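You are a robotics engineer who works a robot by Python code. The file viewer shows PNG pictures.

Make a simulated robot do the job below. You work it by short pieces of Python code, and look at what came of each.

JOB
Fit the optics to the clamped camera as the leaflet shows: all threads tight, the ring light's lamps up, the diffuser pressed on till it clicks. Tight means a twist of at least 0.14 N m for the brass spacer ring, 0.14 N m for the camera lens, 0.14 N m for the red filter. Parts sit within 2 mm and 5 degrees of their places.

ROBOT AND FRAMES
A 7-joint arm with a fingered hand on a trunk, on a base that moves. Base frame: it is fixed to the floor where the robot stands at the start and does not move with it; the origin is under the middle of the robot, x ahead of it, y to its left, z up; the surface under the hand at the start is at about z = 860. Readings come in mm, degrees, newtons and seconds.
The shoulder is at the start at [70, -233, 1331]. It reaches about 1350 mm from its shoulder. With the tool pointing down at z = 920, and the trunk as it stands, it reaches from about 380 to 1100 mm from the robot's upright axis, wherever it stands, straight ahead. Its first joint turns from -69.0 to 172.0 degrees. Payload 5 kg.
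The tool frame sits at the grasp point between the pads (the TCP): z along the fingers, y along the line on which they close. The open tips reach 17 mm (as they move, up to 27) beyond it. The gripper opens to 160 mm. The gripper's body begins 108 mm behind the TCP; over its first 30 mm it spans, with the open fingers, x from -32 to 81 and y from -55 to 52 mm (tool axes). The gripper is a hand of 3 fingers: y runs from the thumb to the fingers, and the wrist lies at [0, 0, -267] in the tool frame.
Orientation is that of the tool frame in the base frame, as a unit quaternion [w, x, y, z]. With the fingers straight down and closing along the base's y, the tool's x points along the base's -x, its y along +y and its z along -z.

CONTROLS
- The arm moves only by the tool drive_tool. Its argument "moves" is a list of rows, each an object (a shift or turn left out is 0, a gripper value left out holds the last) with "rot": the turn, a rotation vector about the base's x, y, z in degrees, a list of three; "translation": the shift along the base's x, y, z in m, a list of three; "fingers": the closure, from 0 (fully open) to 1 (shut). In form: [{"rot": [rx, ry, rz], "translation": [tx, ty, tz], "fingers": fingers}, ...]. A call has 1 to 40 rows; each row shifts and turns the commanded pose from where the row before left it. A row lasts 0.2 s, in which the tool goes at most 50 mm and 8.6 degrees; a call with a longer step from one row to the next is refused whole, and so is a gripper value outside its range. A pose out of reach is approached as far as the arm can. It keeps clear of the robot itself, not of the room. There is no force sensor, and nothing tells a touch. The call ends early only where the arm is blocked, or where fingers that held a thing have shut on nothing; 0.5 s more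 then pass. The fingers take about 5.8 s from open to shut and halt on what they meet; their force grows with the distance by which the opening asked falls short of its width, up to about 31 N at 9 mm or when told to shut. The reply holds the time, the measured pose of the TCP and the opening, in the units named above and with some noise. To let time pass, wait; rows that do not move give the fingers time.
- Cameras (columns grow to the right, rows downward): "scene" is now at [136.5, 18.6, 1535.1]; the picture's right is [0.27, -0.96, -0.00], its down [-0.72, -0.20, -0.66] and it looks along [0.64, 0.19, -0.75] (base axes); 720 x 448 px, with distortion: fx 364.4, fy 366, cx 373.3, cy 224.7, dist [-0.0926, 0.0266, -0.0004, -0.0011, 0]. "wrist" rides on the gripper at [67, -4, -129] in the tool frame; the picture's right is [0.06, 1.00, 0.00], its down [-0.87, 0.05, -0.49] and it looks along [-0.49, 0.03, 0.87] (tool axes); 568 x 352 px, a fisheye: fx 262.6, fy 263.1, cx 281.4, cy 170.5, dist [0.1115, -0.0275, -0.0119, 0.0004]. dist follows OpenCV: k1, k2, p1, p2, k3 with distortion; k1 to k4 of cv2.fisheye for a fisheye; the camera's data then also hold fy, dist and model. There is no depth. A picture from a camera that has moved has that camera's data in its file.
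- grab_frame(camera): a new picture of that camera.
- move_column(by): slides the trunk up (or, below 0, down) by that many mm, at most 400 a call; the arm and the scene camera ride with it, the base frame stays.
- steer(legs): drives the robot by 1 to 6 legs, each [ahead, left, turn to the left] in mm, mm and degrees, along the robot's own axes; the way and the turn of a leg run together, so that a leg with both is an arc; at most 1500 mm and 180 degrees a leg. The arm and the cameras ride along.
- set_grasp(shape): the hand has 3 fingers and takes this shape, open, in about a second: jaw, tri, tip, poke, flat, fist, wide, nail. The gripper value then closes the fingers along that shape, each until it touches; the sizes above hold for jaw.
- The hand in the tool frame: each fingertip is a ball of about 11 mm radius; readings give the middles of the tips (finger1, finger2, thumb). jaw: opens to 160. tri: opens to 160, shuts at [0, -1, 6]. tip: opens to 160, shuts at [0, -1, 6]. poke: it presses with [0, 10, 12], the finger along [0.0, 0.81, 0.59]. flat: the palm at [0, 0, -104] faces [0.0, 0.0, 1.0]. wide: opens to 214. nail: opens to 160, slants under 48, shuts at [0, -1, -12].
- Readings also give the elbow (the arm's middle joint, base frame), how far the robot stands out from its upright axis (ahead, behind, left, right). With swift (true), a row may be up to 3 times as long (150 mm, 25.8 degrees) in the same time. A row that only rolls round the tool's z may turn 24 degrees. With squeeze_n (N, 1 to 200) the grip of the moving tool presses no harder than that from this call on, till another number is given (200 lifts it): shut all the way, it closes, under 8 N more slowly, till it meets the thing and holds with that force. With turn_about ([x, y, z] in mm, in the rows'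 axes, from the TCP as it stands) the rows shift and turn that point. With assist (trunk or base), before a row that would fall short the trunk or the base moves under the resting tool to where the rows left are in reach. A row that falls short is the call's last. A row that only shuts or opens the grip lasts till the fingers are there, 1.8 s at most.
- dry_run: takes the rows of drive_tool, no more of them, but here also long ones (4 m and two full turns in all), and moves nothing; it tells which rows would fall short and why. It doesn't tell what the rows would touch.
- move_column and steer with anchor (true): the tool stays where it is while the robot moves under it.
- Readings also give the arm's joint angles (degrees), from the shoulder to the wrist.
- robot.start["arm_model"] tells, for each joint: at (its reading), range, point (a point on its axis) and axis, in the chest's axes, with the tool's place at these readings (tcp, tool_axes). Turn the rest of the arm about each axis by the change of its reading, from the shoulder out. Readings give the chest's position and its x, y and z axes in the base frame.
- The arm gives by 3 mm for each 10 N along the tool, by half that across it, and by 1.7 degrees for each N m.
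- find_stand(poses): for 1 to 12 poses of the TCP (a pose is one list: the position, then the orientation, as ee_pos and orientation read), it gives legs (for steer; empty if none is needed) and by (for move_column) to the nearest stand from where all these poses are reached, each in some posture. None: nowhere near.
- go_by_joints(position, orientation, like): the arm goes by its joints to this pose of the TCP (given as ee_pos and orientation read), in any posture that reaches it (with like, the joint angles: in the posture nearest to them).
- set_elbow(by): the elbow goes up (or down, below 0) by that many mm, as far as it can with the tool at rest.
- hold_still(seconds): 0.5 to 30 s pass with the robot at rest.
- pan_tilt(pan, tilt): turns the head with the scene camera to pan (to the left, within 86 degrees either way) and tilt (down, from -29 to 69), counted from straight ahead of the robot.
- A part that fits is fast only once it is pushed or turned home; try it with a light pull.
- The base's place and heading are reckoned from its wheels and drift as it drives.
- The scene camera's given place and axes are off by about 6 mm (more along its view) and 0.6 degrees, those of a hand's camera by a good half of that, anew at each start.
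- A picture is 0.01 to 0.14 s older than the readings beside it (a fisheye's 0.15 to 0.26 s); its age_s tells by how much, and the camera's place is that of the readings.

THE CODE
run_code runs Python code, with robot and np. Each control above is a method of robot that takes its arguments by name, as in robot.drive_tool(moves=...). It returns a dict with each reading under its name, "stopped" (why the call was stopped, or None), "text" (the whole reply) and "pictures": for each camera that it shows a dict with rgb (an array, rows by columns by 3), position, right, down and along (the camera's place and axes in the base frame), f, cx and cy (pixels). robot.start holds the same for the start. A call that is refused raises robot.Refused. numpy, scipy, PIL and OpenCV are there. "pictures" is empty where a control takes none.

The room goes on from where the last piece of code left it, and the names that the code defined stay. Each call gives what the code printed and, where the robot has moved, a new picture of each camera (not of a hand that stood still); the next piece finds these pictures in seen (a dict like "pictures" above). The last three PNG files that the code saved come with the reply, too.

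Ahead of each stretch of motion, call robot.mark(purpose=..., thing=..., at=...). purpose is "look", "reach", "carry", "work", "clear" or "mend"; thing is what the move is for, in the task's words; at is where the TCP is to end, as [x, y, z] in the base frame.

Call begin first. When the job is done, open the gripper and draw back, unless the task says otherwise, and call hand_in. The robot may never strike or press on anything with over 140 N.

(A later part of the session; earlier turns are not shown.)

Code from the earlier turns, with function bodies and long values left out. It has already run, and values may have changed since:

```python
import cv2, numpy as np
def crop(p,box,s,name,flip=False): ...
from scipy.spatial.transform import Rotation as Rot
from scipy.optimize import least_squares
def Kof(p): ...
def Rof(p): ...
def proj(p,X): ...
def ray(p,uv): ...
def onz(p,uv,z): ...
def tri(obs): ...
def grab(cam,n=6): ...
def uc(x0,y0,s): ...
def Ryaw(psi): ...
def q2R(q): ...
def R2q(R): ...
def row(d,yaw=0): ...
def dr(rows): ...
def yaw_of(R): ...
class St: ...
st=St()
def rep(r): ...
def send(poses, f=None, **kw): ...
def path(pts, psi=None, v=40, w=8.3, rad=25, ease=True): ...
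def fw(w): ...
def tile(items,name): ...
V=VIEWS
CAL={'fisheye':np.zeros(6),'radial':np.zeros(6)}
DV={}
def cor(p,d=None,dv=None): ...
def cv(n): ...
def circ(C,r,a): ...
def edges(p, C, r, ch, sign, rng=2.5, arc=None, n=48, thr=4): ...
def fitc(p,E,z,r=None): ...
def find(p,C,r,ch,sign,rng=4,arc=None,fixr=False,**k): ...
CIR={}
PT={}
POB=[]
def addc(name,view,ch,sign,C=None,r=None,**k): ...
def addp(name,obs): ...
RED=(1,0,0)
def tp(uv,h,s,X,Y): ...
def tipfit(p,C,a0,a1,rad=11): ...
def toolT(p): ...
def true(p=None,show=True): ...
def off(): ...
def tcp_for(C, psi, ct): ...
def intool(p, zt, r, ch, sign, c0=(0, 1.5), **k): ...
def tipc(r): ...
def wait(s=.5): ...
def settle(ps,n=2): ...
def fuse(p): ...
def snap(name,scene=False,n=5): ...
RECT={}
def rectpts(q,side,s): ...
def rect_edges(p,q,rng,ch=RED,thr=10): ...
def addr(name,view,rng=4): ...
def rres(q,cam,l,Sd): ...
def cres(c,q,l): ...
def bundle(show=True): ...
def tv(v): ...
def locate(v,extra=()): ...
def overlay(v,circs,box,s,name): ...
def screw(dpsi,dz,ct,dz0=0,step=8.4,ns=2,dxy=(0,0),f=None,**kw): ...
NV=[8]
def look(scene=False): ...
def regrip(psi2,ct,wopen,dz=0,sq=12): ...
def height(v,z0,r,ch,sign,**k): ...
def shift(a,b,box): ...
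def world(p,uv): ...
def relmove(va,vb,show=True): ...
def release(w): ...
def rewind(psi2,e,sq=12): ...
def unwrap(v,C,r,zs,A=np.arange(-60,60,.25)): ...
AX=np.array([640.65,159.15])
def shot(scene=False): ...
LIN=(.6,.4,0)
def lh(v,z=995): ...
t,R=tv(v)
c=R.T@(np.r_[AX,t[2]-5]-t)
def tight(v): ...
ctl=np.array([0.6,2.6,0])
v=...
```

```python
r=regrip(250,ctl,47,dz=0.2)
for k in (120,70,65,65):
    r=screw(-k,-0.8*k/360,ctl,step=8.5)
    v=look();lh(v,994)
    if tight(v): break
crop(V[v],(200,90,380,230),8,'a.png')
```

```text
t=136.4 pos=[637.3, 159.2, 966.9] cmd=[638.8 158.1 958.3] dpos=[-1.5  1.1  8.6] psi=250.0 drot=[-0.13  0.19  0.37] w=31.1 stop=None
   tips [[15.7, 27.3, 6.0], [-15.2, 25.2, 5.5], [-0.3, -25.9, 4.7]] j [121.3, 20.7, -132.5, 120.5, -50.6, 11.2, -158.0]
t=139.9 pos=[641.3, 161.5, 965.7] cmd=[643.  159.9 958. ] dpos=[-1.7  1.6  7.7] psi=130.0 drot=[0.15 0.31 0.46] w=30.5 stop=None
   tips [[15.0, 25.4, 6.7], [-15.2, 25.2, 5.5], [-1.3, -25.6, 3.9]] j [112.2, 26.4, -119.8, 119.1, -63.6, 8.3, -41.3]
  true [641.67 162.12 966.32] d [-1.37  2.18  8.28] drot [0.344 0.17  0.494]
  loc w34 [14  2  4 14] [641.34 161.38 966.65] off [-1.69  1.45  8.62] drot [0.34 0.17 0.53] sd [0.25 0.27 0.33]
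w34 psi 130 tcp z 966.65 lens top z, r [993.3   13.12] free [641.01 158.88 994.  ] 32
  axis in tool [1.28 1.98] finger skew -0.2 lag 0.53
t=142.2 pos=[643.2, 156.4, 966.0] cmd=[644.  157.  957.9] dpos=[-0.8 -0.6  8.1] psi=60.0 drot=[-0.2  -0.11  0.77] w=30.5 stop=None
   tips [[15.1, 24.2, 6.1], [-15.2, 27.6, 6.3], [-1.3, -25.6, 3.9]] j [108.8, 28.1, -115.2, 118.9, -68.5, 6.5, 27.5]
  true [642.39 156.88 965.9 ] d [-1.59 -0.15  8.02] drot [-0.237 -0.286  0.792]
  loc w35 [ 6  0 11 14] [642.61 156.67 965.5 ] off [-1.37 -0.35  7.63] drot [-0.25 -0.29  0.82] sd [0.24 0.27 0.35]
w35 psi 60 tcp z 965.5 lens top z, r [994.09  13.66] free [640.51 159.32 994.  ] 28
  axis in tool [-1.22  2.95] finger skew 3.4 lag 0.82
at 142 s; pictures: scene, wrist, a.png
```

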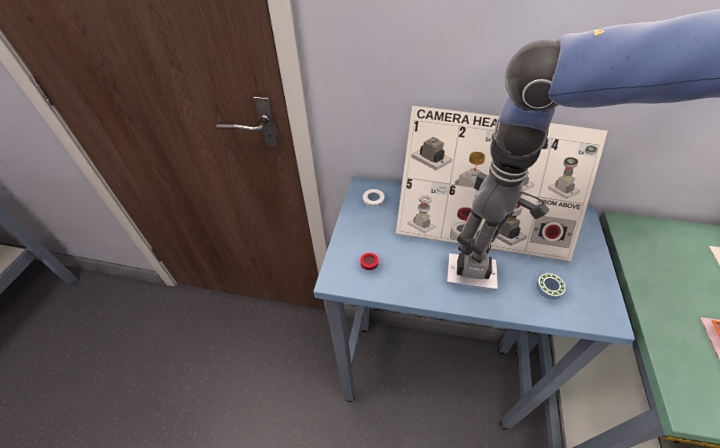

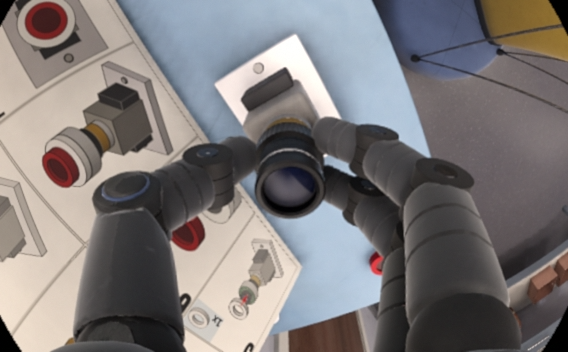

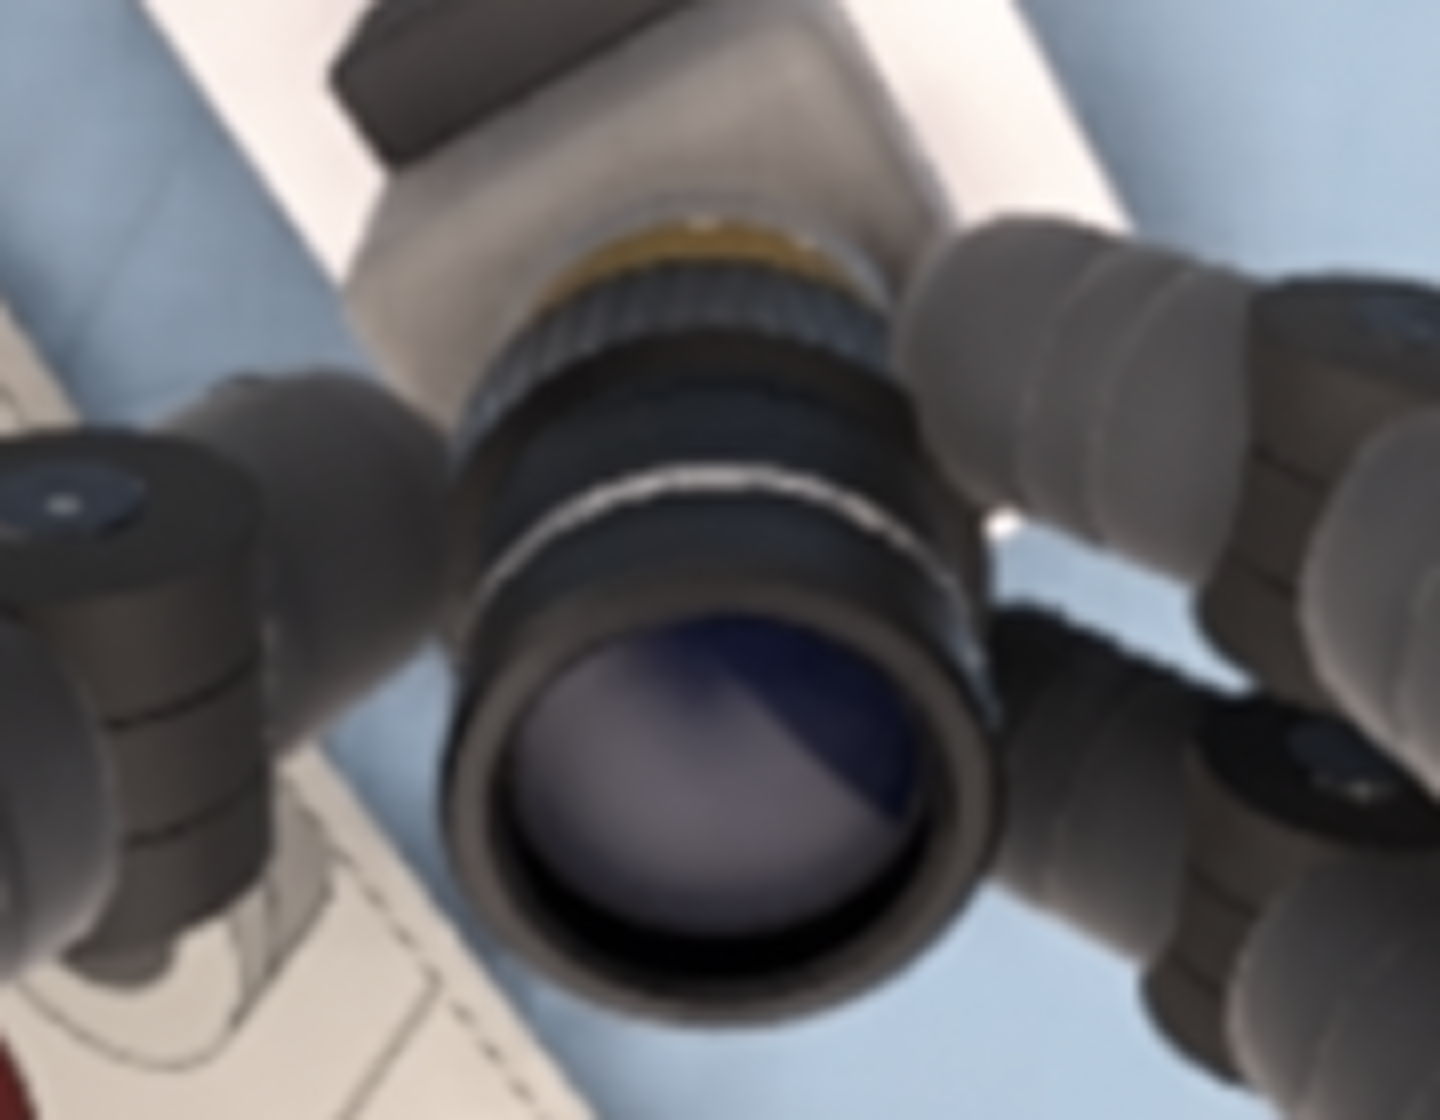

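```python
r=screw(-20,0,ctl,step=5)
v=look();lh(v,994);tight(v)
crop(V[v],(200,90,380,230),8,'a.png')
robot.mark(purpose='clear',thing='camera lens',at=[641,159,1025])
v=release(60);lh(v,994);tight(v)
crop(V[v],(200,90,380,230),8,'b.png')
```

```text
t=143.5 pos=[642.7, 156.3, 966.4] cmd=[643.6 156.2 957.9] dpos=[-0.9  0.1  8.5] psi=40.0 drot=[0.03 0.25 0.6 ] w=29.8 stop=None
   tips [[15.0, 24.7, 5.8], [-15.3, 26.1, 6.1], [0.4, -25.2, 3.9]] j [107.7, 28.7, -113.7, 118.8, -69.7, 6.5, 47.2]
  true [641.78 156.33 966.16] d [-1.78  0.13  8.28] drot [-0.01   0.216  0.629]
  loc w36 [ 5  2 14 14] [642.2  156.42 966.12] off [-1.36  0.22  8.24] drot [-0.01  0.21  0.63] sd [0.24 0.26 0.3 ]
w36 psi 40 tcp z 966.12 lens top z, r [994.41  13.59] free [640.91 159.28 994.  ] 31
  axis in tool [-0.62  3.07] finger skew 1.4 lag 0.63
t=144.9 pos=[644.6, 156.1, 966.1] cmd=[643.6 156.2 957.9] dpos=[ 1.  -0.1  8.2] psi=40.0 drot=[-0.04  0.11  0.24] w=59.9 stop=None
   tips [[14.8, 41.0, 6.2], [-15.2, 40.2, 7.2], [0.3, -42.3, 4.8]] j [107.8, 28.7, -113.7, 118.8, -69.8, 6.5, 47.5]
  true [643.24 156.65 966.42] d [-0.32  0.45  8.54] drot [-0.055  0.142  0.313]
  loc w37 [ 5  4 14 14] [643.17 156.48 966.74] off [-0.39  0.29  8.87] drot [-0.05  0.15  0.29] sd [0.24 0.26 0.28]
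  move w36->w37: rot [ 0.004 -0.047 -0.43 ] shift [ 0.93 -0.04  0.71] n 77 res 0.027
w37 psi 40 tcp z 966.74 lens top z, r [994.51  13.61] free [640.89 159.38 994.  ] 31
  axis in tool [0.19 3.66] finger skew -0.8 lag 0.29
at 145 s; pictures: scene, wrist, a.png, b.png
```

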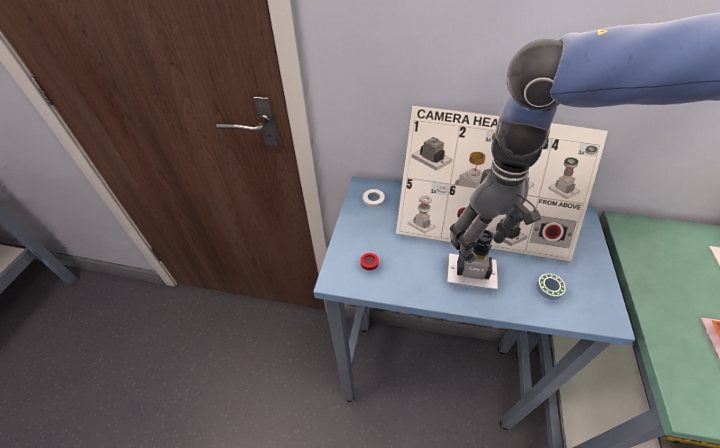

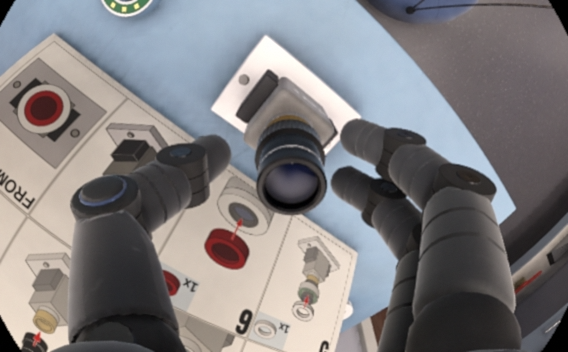

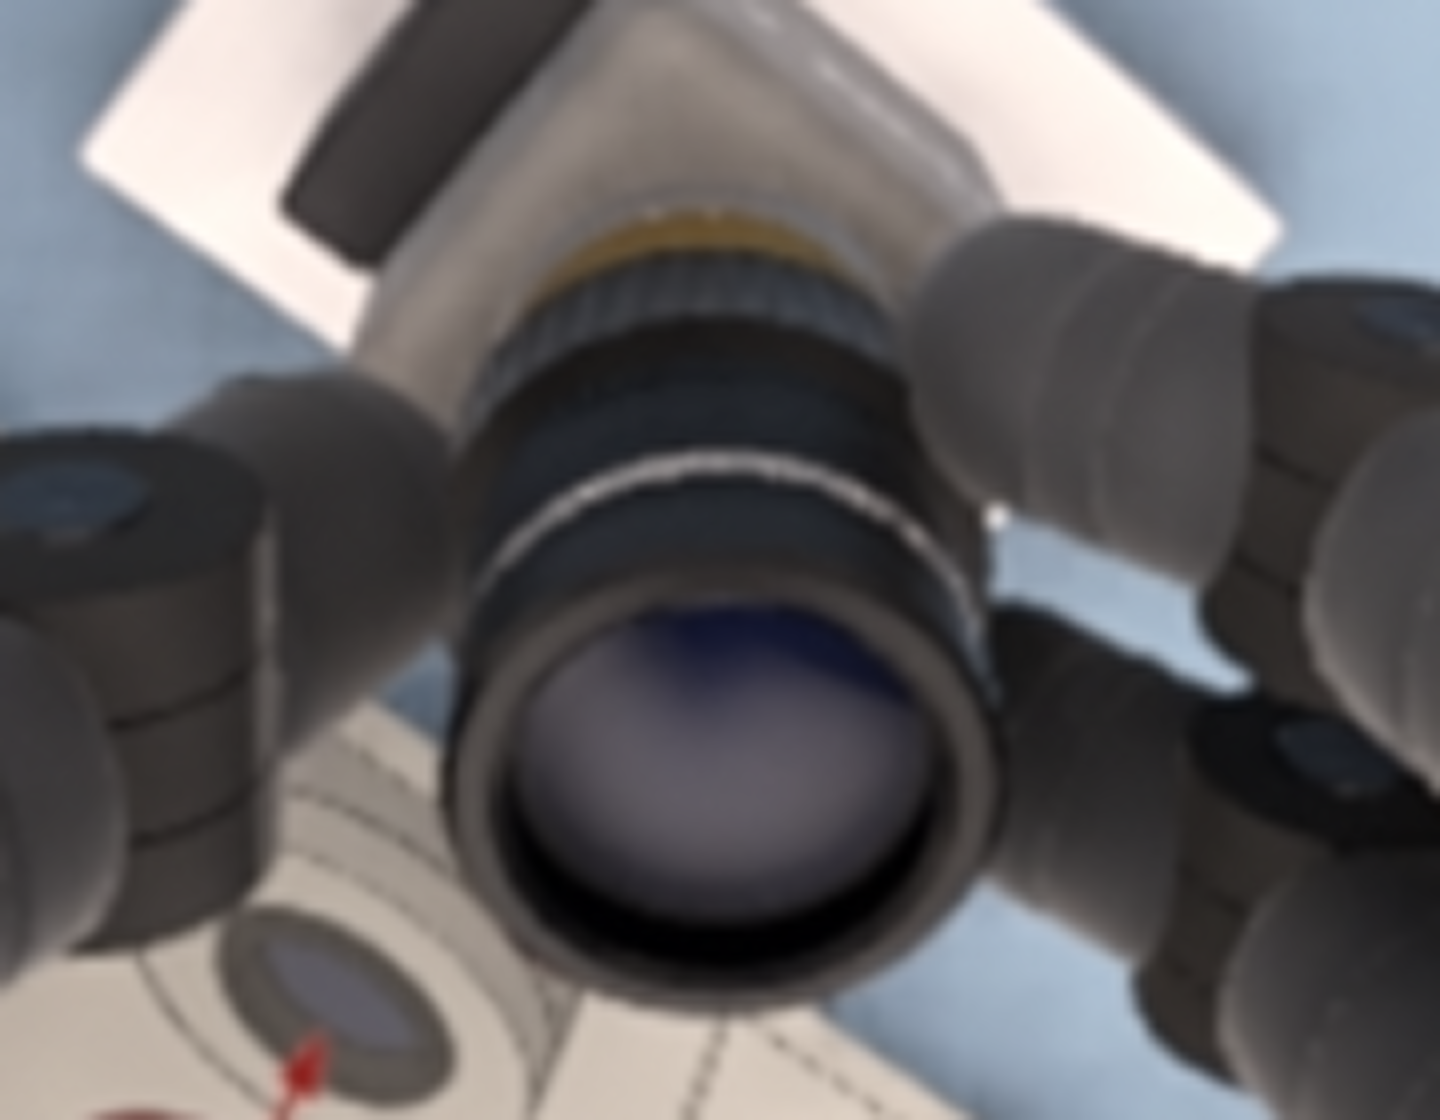

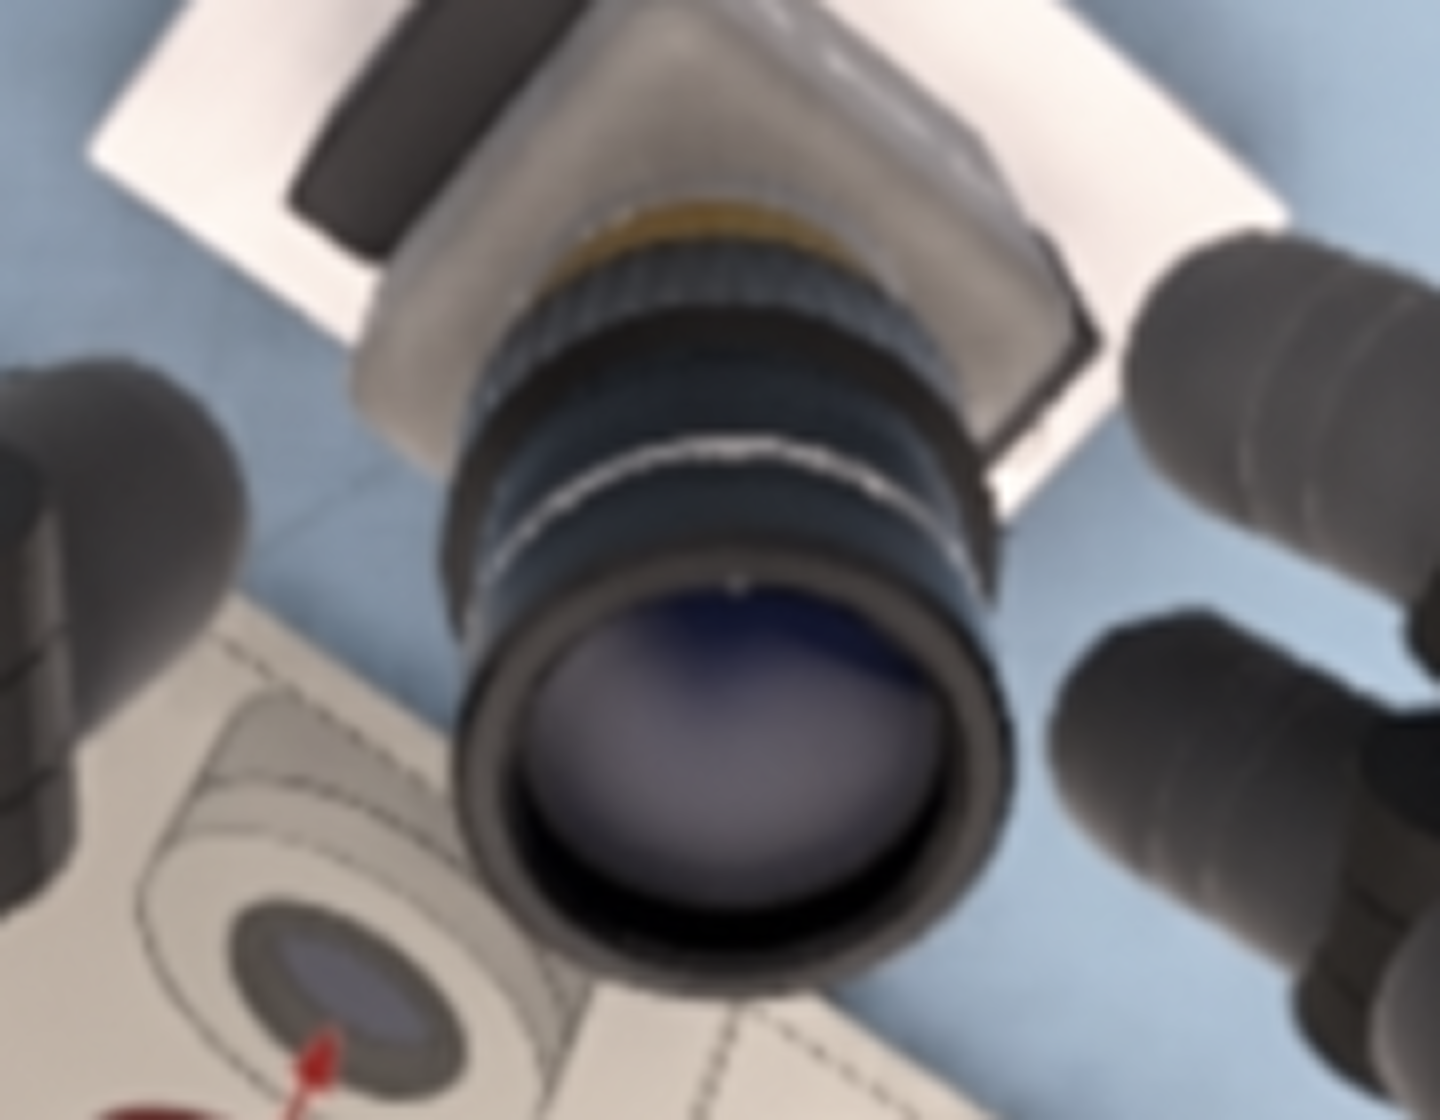

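```python
robot.mark(purpose='work',thing='camera lens',at=[642,157,965])
e=st.p+Ryaw(40).apply([-0.3,0.7,0])+[0,0,-1.8]
r=send([(e,40),(e,40,1.0),(e,40),(e,40),(e,40)],squeeze_n=19)
va=look();tight(va)
r=screw(-25,0,ctl,step=5)
v=look();lh(v,994);tight(v)
tile([(V[w],(290,150),55,8) for w in(va,v)],'a.png')
robot.mark(purpose='clear',thing='camera lens',at=[641,159,1025])
v=release(60);lh(v,994);tight(v)
for w in (va,f'w{NV[0]-1}',v):
    M=unwrap(w,np.r_[AX,965.6],19,np.linspace(3,11,8));u=M.mean(0);F=np.fft.rfft(u[80:400]*np.hanning(320),1440);k=20+abs(F[20:100]).argmax();print(w,k,abs(F[k]).round(2),np.degrees(np.angle(F[36])).round(0),np.degrees(np.angle(F[40])).round(0))
```

```text
t=147.4 pos=[642.4, 156.8, 965.1] cmd=[643.3 156.9 956.1] dpos=[-0.9 -0.1  9. ] psi=40.0 drot=[0.07 0.15 0.35] w=28.9 stop=None
   tips [[14.9, 25.1, 5.6], [-15.0, 26.0, 6.9], [-0.3, -26.5, 3.8]] j [107.6, 28.7, -113.7, 118.8, -69.7, 6.4, 47.5]
  true [642.15 157.75 964.86] d [-1.19  0.82  8.78] drot [0.041 0.144 0.299]
  loc w38 [ 5  2 14 14] [642.37 157.54 964.92] off [-0.97  0.61  8.85] drot [0.04 0.14 0.3 ] sd [0.24 0.26 0.29]
  axis in tool [0.27 2.33] finger skew 0.9 lag 0.3
t=148.9 pos=[638.9, 156.8, 964.1] cmd=[642.5 156.2 956.1] dpos=[-3.6  0.6  8. ] psi=15.0 drot=[0.08 0.24 1.33] w=28.6 stop=None
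   tips [[14.6, 22.9, 6.5], [-15.0, 26.0, 6.9], [-0.3, -26.7, 4.7]] j [106.2, 29.3, -111.9, 119.0, -71.3, 5.9, 71.4]
  true [638.64 157.17 964.48] d [-3.82  1.    8.4 ] drot [0.132 0.27  1.323]
  loc w39 [ 0  6 14 14] [639.09 156.53 965.03] off [-3.37  0.35  8.96] drot [0.12 0.26 1.32] sd [0.26 0.25 0.28]
w39 psi 15 tcp z 965.03 lens top z, r [994.42  13.67] free [640.89 159.35 994.  ] 29
  axis in tool [-2.25  2.06] finger skew 3.1 lag 1.32
t=150.3 pos=[641.0, 156.0, 965.1] cmd=[642.5 156.2 956.1] dpos=[-1.5 -0.2  9. ] psi=15.0 drot=[0.1  0.13 0.63] w=60.5 stop=None
   tips [[15.1, 41.0, 5.6], [-15.4, 41.1, 5.9], [-0.5, -42.2, 5.5]] j [106.2, 29.3, -111.8, 118.9, -71.3, 5.7, 72.1]
  true [640.62 156.31 964.58] d [-1.85  0.14  8.5 ] drot [0.086 0.245 0.579]
  loc w40 [ 4 10 14 13] [640.68 156.68 964.73] off [-1.78  0.5   8.65] drot [0.1  0.25 0.58] sd [0.24 0.24 0.23]
  move w39->w40: rot [ 0.007 -0.099 -0.782] shift [ 1.46  0.19 -0.16] n 73 res 0.031
w40 psi 15 tcp z 964.73 lens top z, r [994.66  13.55] free [641.06 159.34 994.  ] 25
  axis in tool [-0.65  2.38] finger skew 0.1 lag 0.58
w38 42 1.74 -71.0 40.0
w39 41 1.8 72.0 177.0
w40 42 1.68 40.0 123.0
at 150 s; pictures: scene, wrist, a.png
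```

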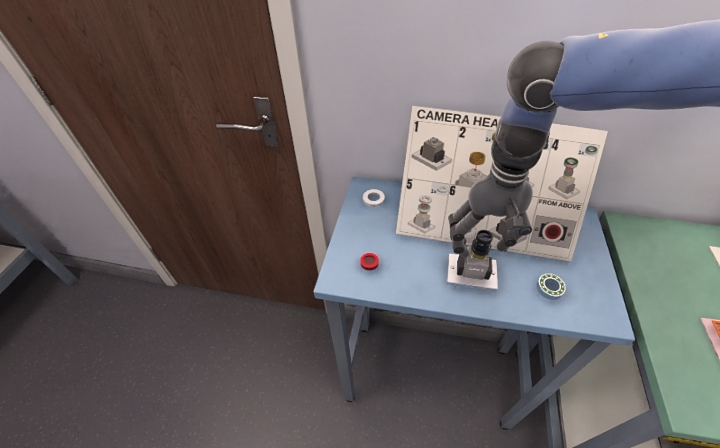

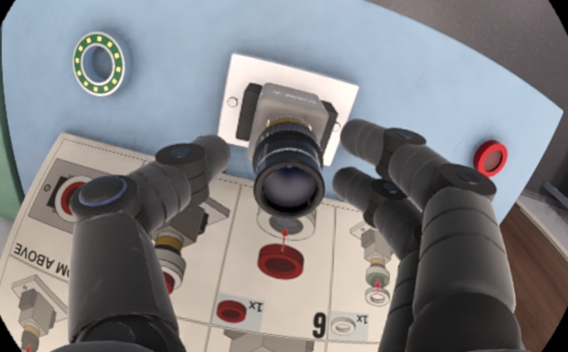

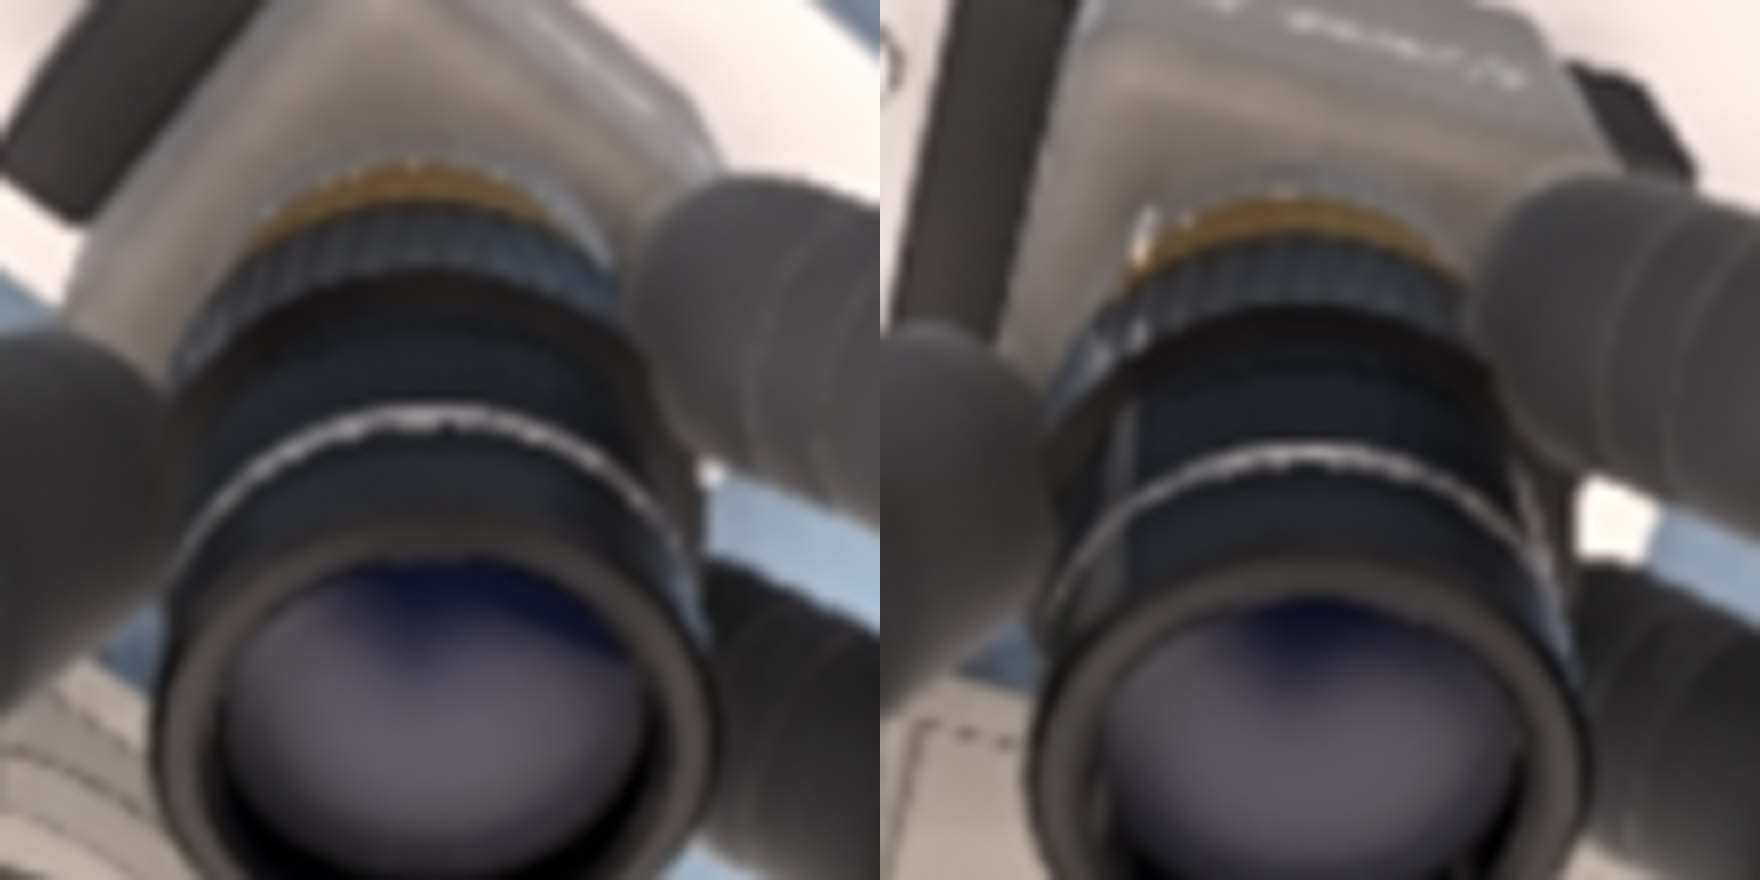

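```python
ZL=994.0
ctr=np.array([0.3,1.7,0]);RG=CIR['ringin'][:3].copy()
o=np.array([-1.5,0.6,8.7])
robot.mark(purpose='reach',thing='ring light',at=[644,-17,879])
g=np.r_[tcp_for(RG,15,ctr),885]-o
r=send(settle(path([st.p+[0,0,72],(g[0],g[1]+15,1020),g+[0,0,45],g],v=34,rad=30)),f=fw(74))
v=shot();addc('ringin',v,RED,1);addc('ringout',v,RED,-1)
t,R=tv(v);print(t-st.p)
intool(V[v],t[2]-878.5,16.3,RED,1);intool(V[v],t[2]-878.5,29.2,RED,-1)
crop(V[v],(190,70,390,230),7,'a.png')
```

```text
t=153.2 pos=[645.5, -16.5, 884.2] cmd=[646.3 -17.7 876.3] dpos=[-0.8  1.2  7.9] psi=15.0 drot=[0.08 0.24 0.17] w=73.7 stop=None
   tips [[15.1, 47.3, 5.6], [-15.4, 47.6, 6.1], [0.1, -49.7, 5.4]] j [104.9, 44.7, -122.0, 118.8, -66.4, -0.9, 55.7]
  true [644.32 -16.25 883.14] d [-1.96  1.5   6.84] drot [0.045 0.13  0.19 ]
ringin w41 48 [642.34 -15.72 878.48] 16.58 0.05
ringout w41 48 [642.55 -15.63 878.46] 29.08 0.05
[-1.9642151   1.49882568  6.83648581]
  in tool [1.77 1.02 4.64] r 16.58 48 0.06
  in tool [1.55 1.04 4.64] r 29.08 48 0.05
at 153 s; pictures: scene, wrist, a.png
```

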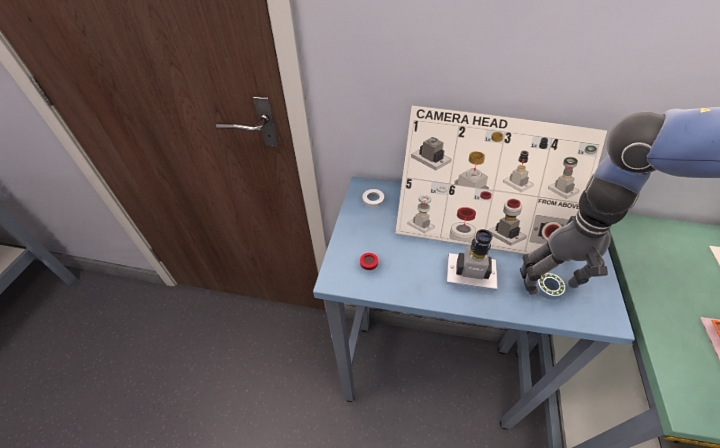

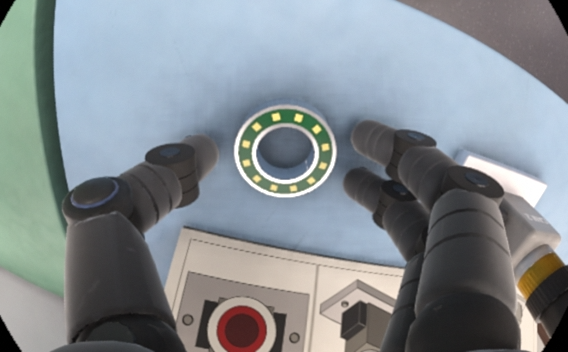

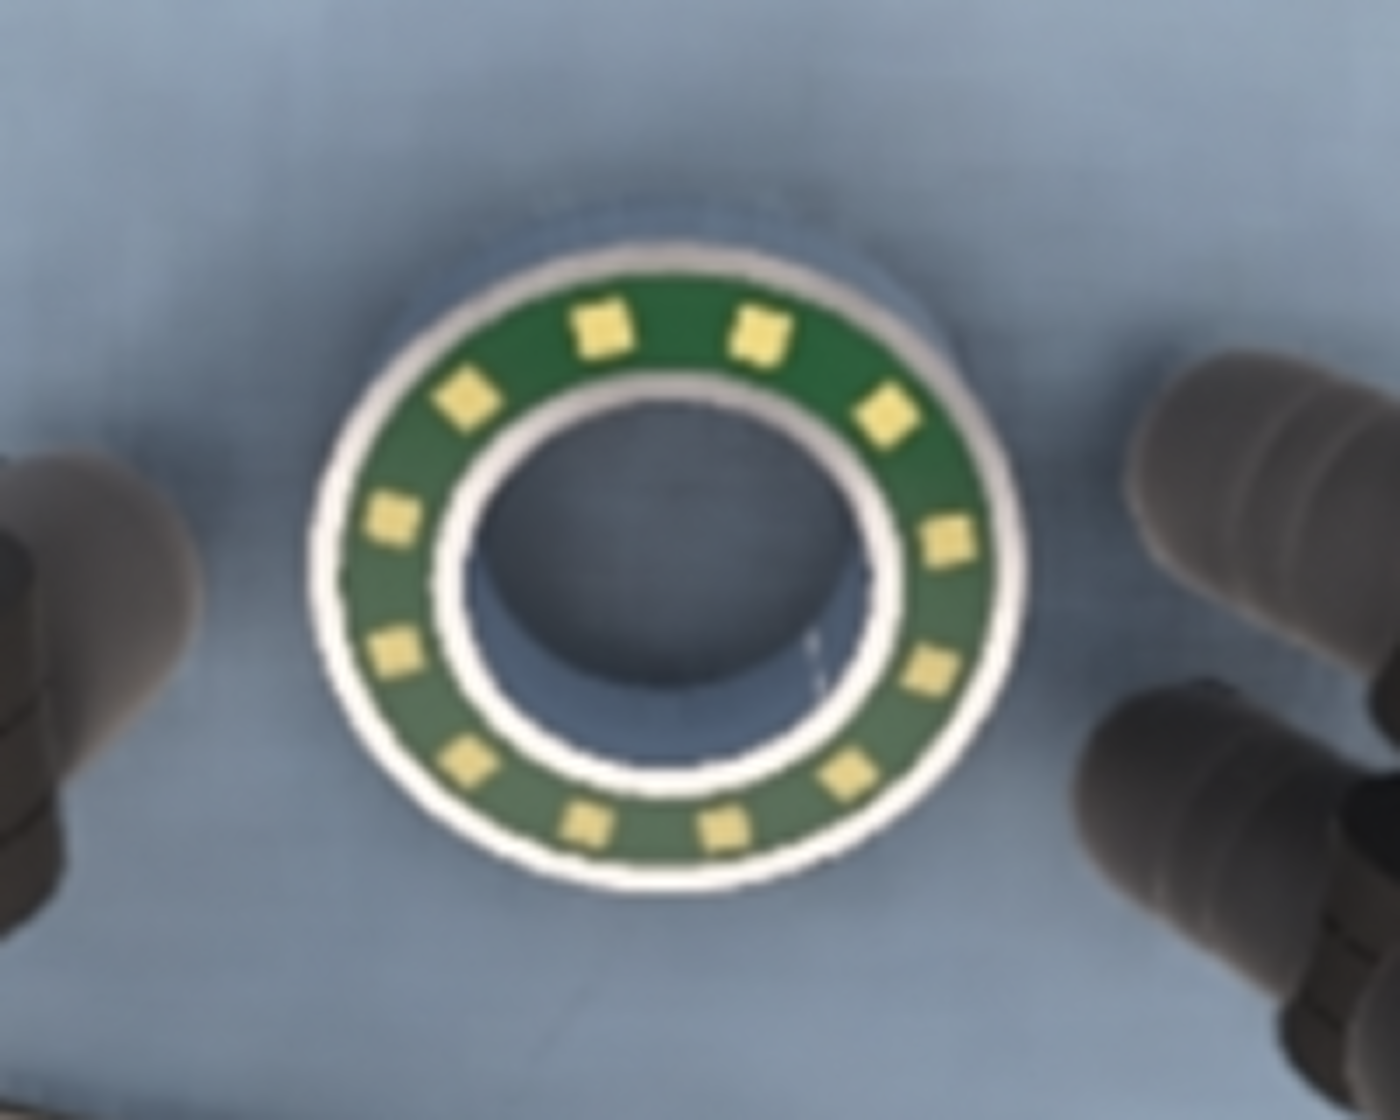

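```python
for w in ('w19','w23','w40','w27','w29'): addc('ringin',w,RED,1)
addr('plate','w41')
POB.append(('leaf_r','w41',np.array([181.5,225.5])));print(proj(cv('w41'),PT['leaf_r']))
bundle(False)
for k in CIR: print(k,CIR[k].round(2))
print(RECT,CAL,DV['w41'])
t,R=tv('w41');RG=CIR['ringin'][:3].copy();print(t,R.T@(RG-t))
overlay('w41',[(RG,16.5),(RG-[0,0,16],16.5),(RG,29),(RG-[0,0,16],29)],(170,70,390,240),7,'a.png')
```

```text
ringin w19 48 [643.93 -15.56 878.48] 16.55 0.08
ringin w23 48 [644.04 -15.42 878.48] 16.52 0.08
ringin w40 48 [644.03 -15.47 878.48] 16.48 0.09
ringin w27 48 [643.88 -15.98 878.48] 15.98 0.13
ringin w29 48 [643.33 -15.19 878.48] 16.03 0.2
plate w41 [ 0  4 14  1]
[[181.90906888 226.93249887]]
spacer [ 692.3  -123.35  879.56   17.56]
ringin [643.78 -15.67 878.22  16.38]
ringout [643.83 -15.63 878.27  29.1 ]
mount [640.49 158.87 937.52  17.74]
mountin [640.53 159.2  937.42  12.98]
lens [683.5  424.19 907.3   16.45]
lensin [683.61 424.24 907.28  12.95]
filter [605.9  395.22 873.69  21.44]
{'plate': array([640.57605121, 159.26321365, 872.59630086,   4.83687628,  39.8020112 ,  54.93362159])} {'fisheye': array([-0.04670808, -0.10344103,  0.00192924, -0.69303636,  0.37523126, -0.00607046]), 'radial': array([ 0., -0., -0., -0.,  0.,  0.])} [-0.00372185 -0.05043505 -0.09805056 -0.19539301  0.87746705  1.17010606]
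[645.70100396 -16.12643372 882.55012968] [1.72462743 0.94711701 4.33023243]
at 153 s; pictures: a.png
```

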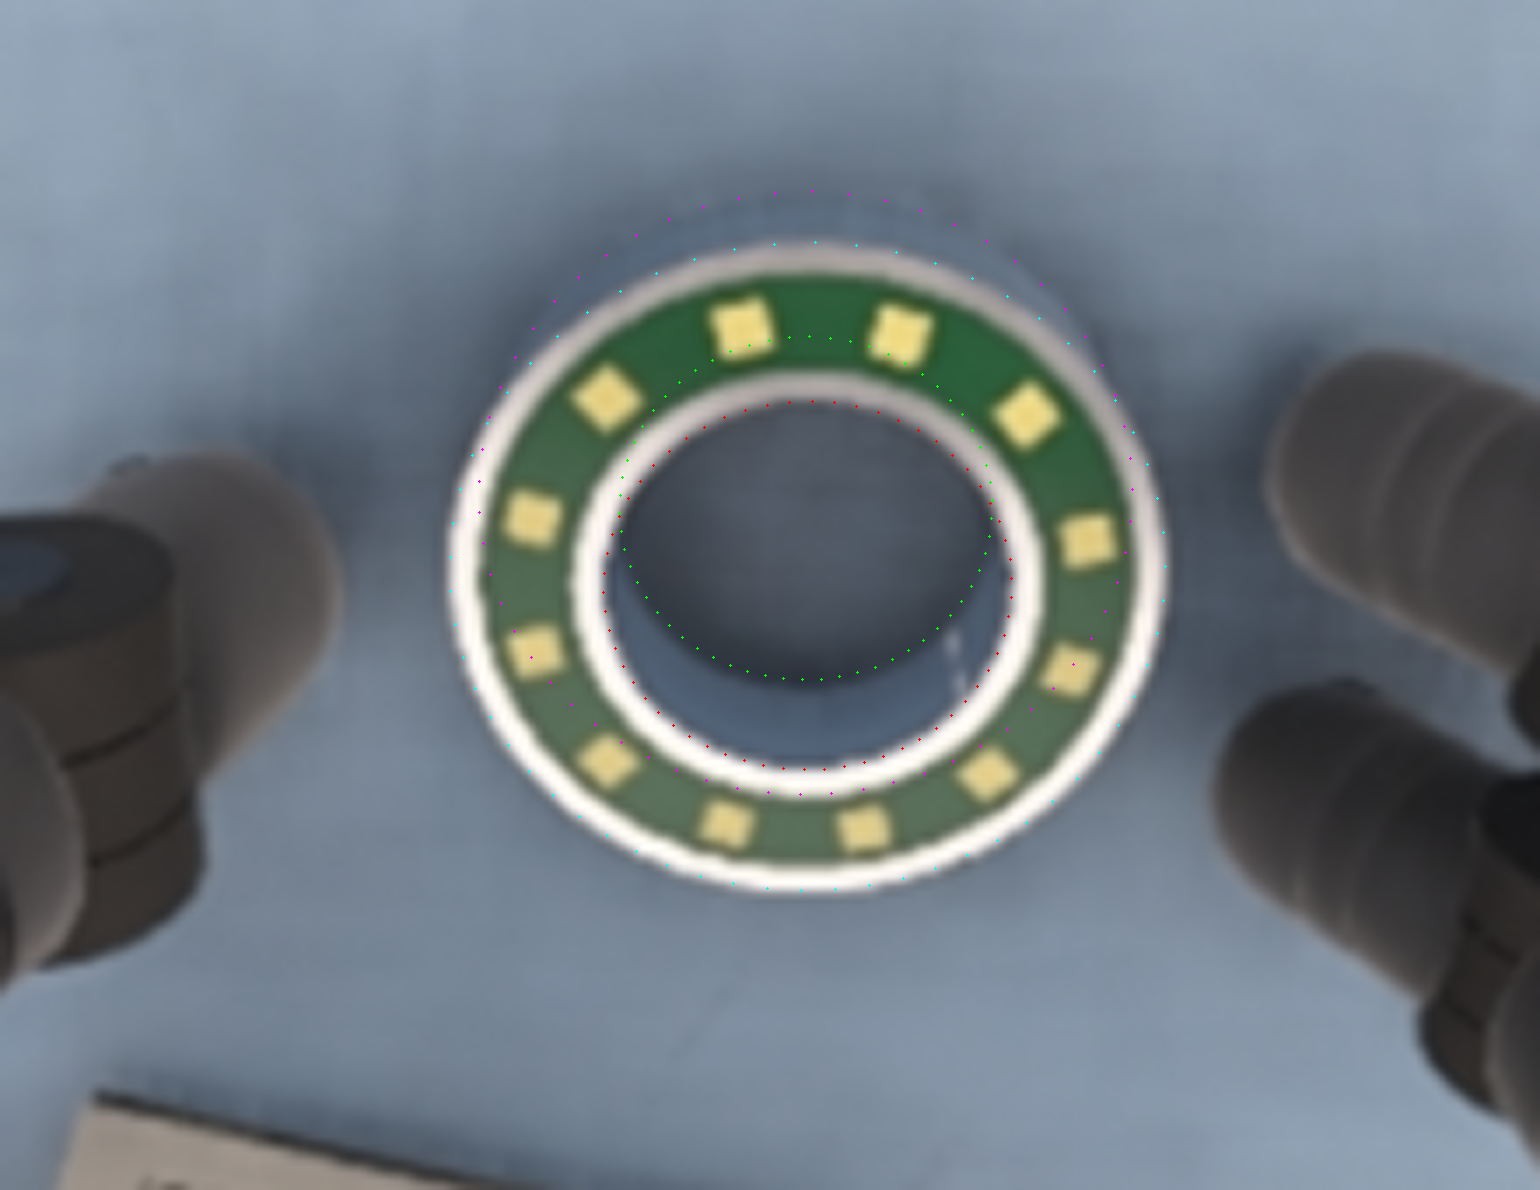

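```python
e=st.p+Ryaw(15).apply([1.1,-0.7,0])+[0,0,-2.6]
r=send([(e,15,fw(70)),(e,15,1.0),(e,15),(e,15)],squeeze_n=12)
v=shot();vg=v;tipc(r)
c1,_,_=intool(V[v],2,16.5,RED,1);c2,_,_=intool(V[v],2,29.1,RED,-1)
crop(V[v],(190,70,390,230),7,'a.png')
```

```text
t=155.1 pos=[644.3, -18.4, 881.4] cmd=[645.4 -18.7 873.7] dpos=[-1.1  0.3  7.7] psi=15.0 drot=[0.08 0.24 0.17] w=50.3 stop=None
   tips [[15.0, 35.7, 6.3], [-15.0, 37.3, 5.7], [-0.4, -36.1, 4.9]] j [104.7, 44.8, -122.1, 118.8, -66.3, -1.2, 55.5]
  true [643.76 -17.83 881.14] d [-1.65  0.88  7.44] drot [-0.009  0.103  0.156]
  tips centre [-1.82  2.29 27.41]
  in tool [0.28 2.29 2.  ] r 16.55 48 0.06
  in tool [0.09 2.26 2.  ] r 29.03 42 0.05
at 155 s; pictures: scene, wrist, a.png
```

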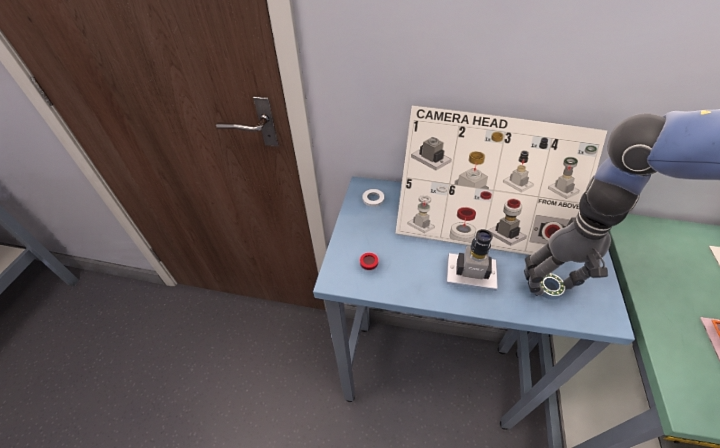

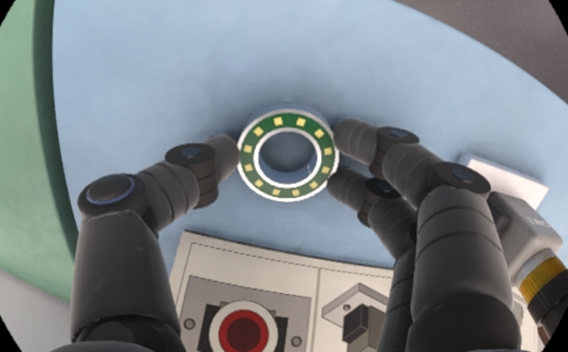

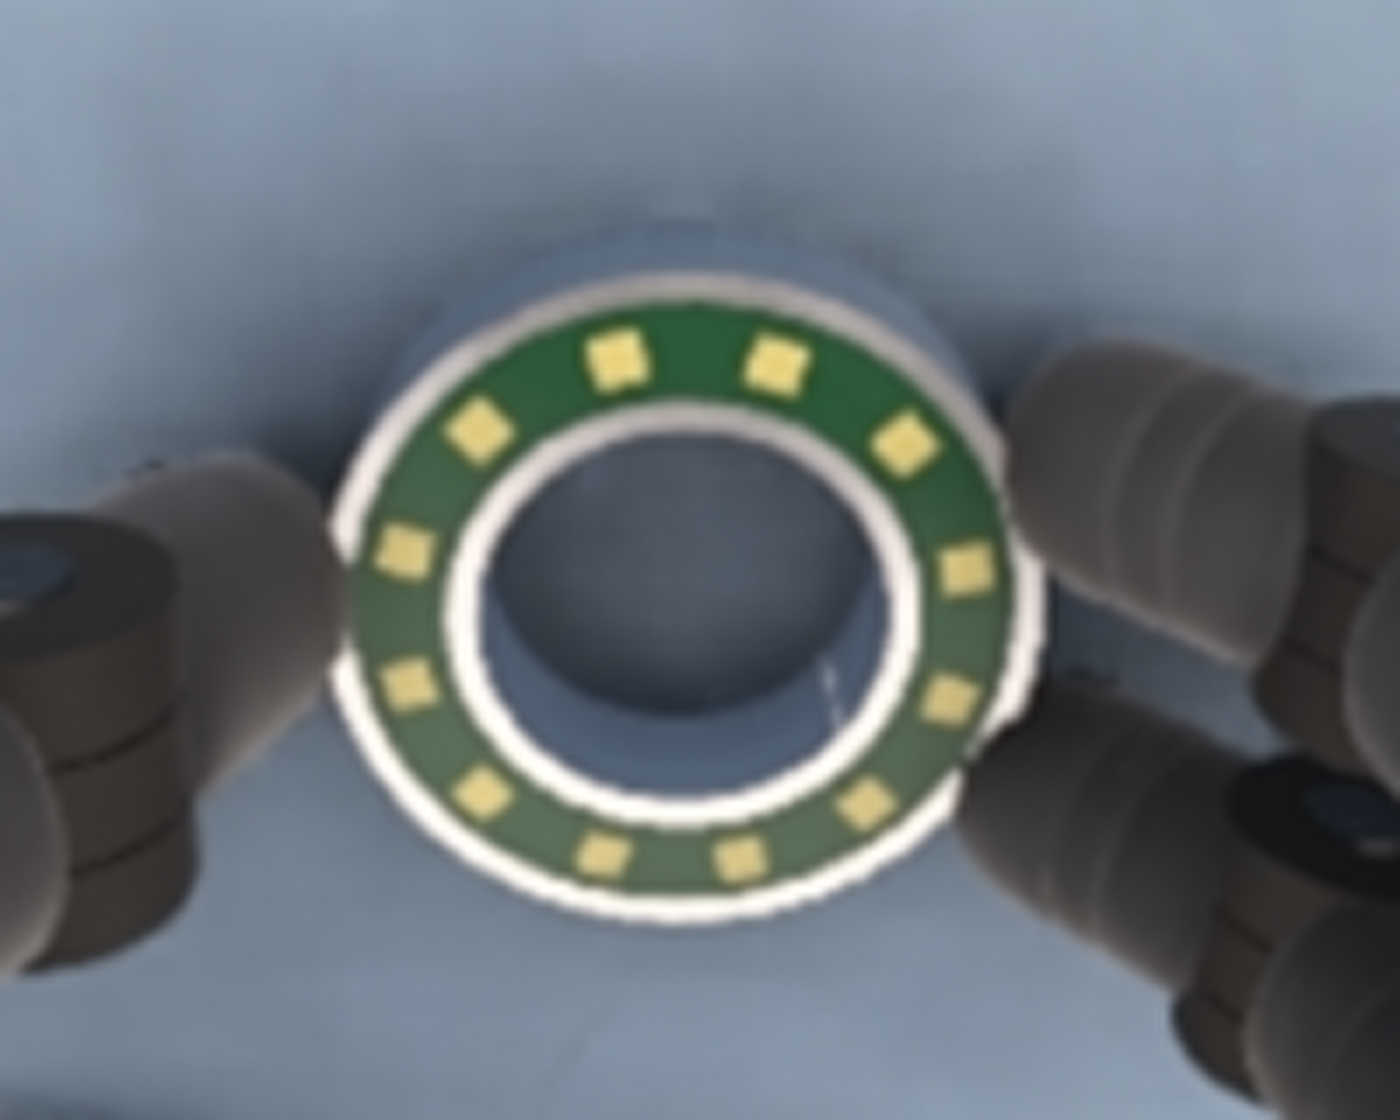

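```python
ctr=np.array([0.2,2.27,2.0])
robot.mark(purpose='carry',thing='ring light',at=[641,157,982])
o=np.array([-1.3,0.6,8.0])
h=np.r_[tcp_for(AX,15,ctr),ZL+16.5+6]-o
up=[(st.p+[0,0,z],15) for z in (5,15)];sp=st.p.copy();st.p=up[-1][0]
ps=path([(644,10,1005),h+[0,-75,22],h+[0,0,18],h],v=30,rad=45);st.p=sp
r=send(settle(up+ps))
v=look();t,R=tv(v)
c1,_,_=intool(V[v],2,16.5,RED,1);c2,_,_=intool(V[v],2,29.1,RED,-1);X=t+R@c1;print(X)
overlay(v,[(X,16.5),(X-[0,0,14.3],16.5),(np.r_[AX,ZL],16.2),(np.r_[AX,ZL],13)],(190,70,390,230),7,'a.png')
```

```text
t=158.4 pos=[641.4, 158.7, 1018.0] cmd=[ 642.7  156.4 1008.5] dpos=[-1.3  2.3  9.5] psi=15.0 drot=[-0.03  0.23  0.17] w=50.5 stop=None
   tips [[15.0, 35.7, 6.3], [-15.0, 37.3, 5.7], [-0.4, -36.1, 4.9]] j [114.5, 28.1, -115.3, 120.0, -68.1, 12.0, 74.1]
  true [ 640.93  159.15 1018.53] d [-1.81  2.74 10.03] drot [0.029 0.048 0.12 ]
  loc w43 [ 4 11 14 14] [ 640.66  158.3  1018.7 ] off [-2.07  1.9  10.2 ] drot [-0.    0.07  0.13] sd [0.3  0.3  0.32]
  in tool [0.3  2.35 2.  ] r 16.5 48 0.06
  in tool [0.09 2.28 2.  ] r 28.99 41 0.08
[ 639.75892634  160.49459145 1016.70554733]
at 158 s; pictures: scene, wrist, a.png
```

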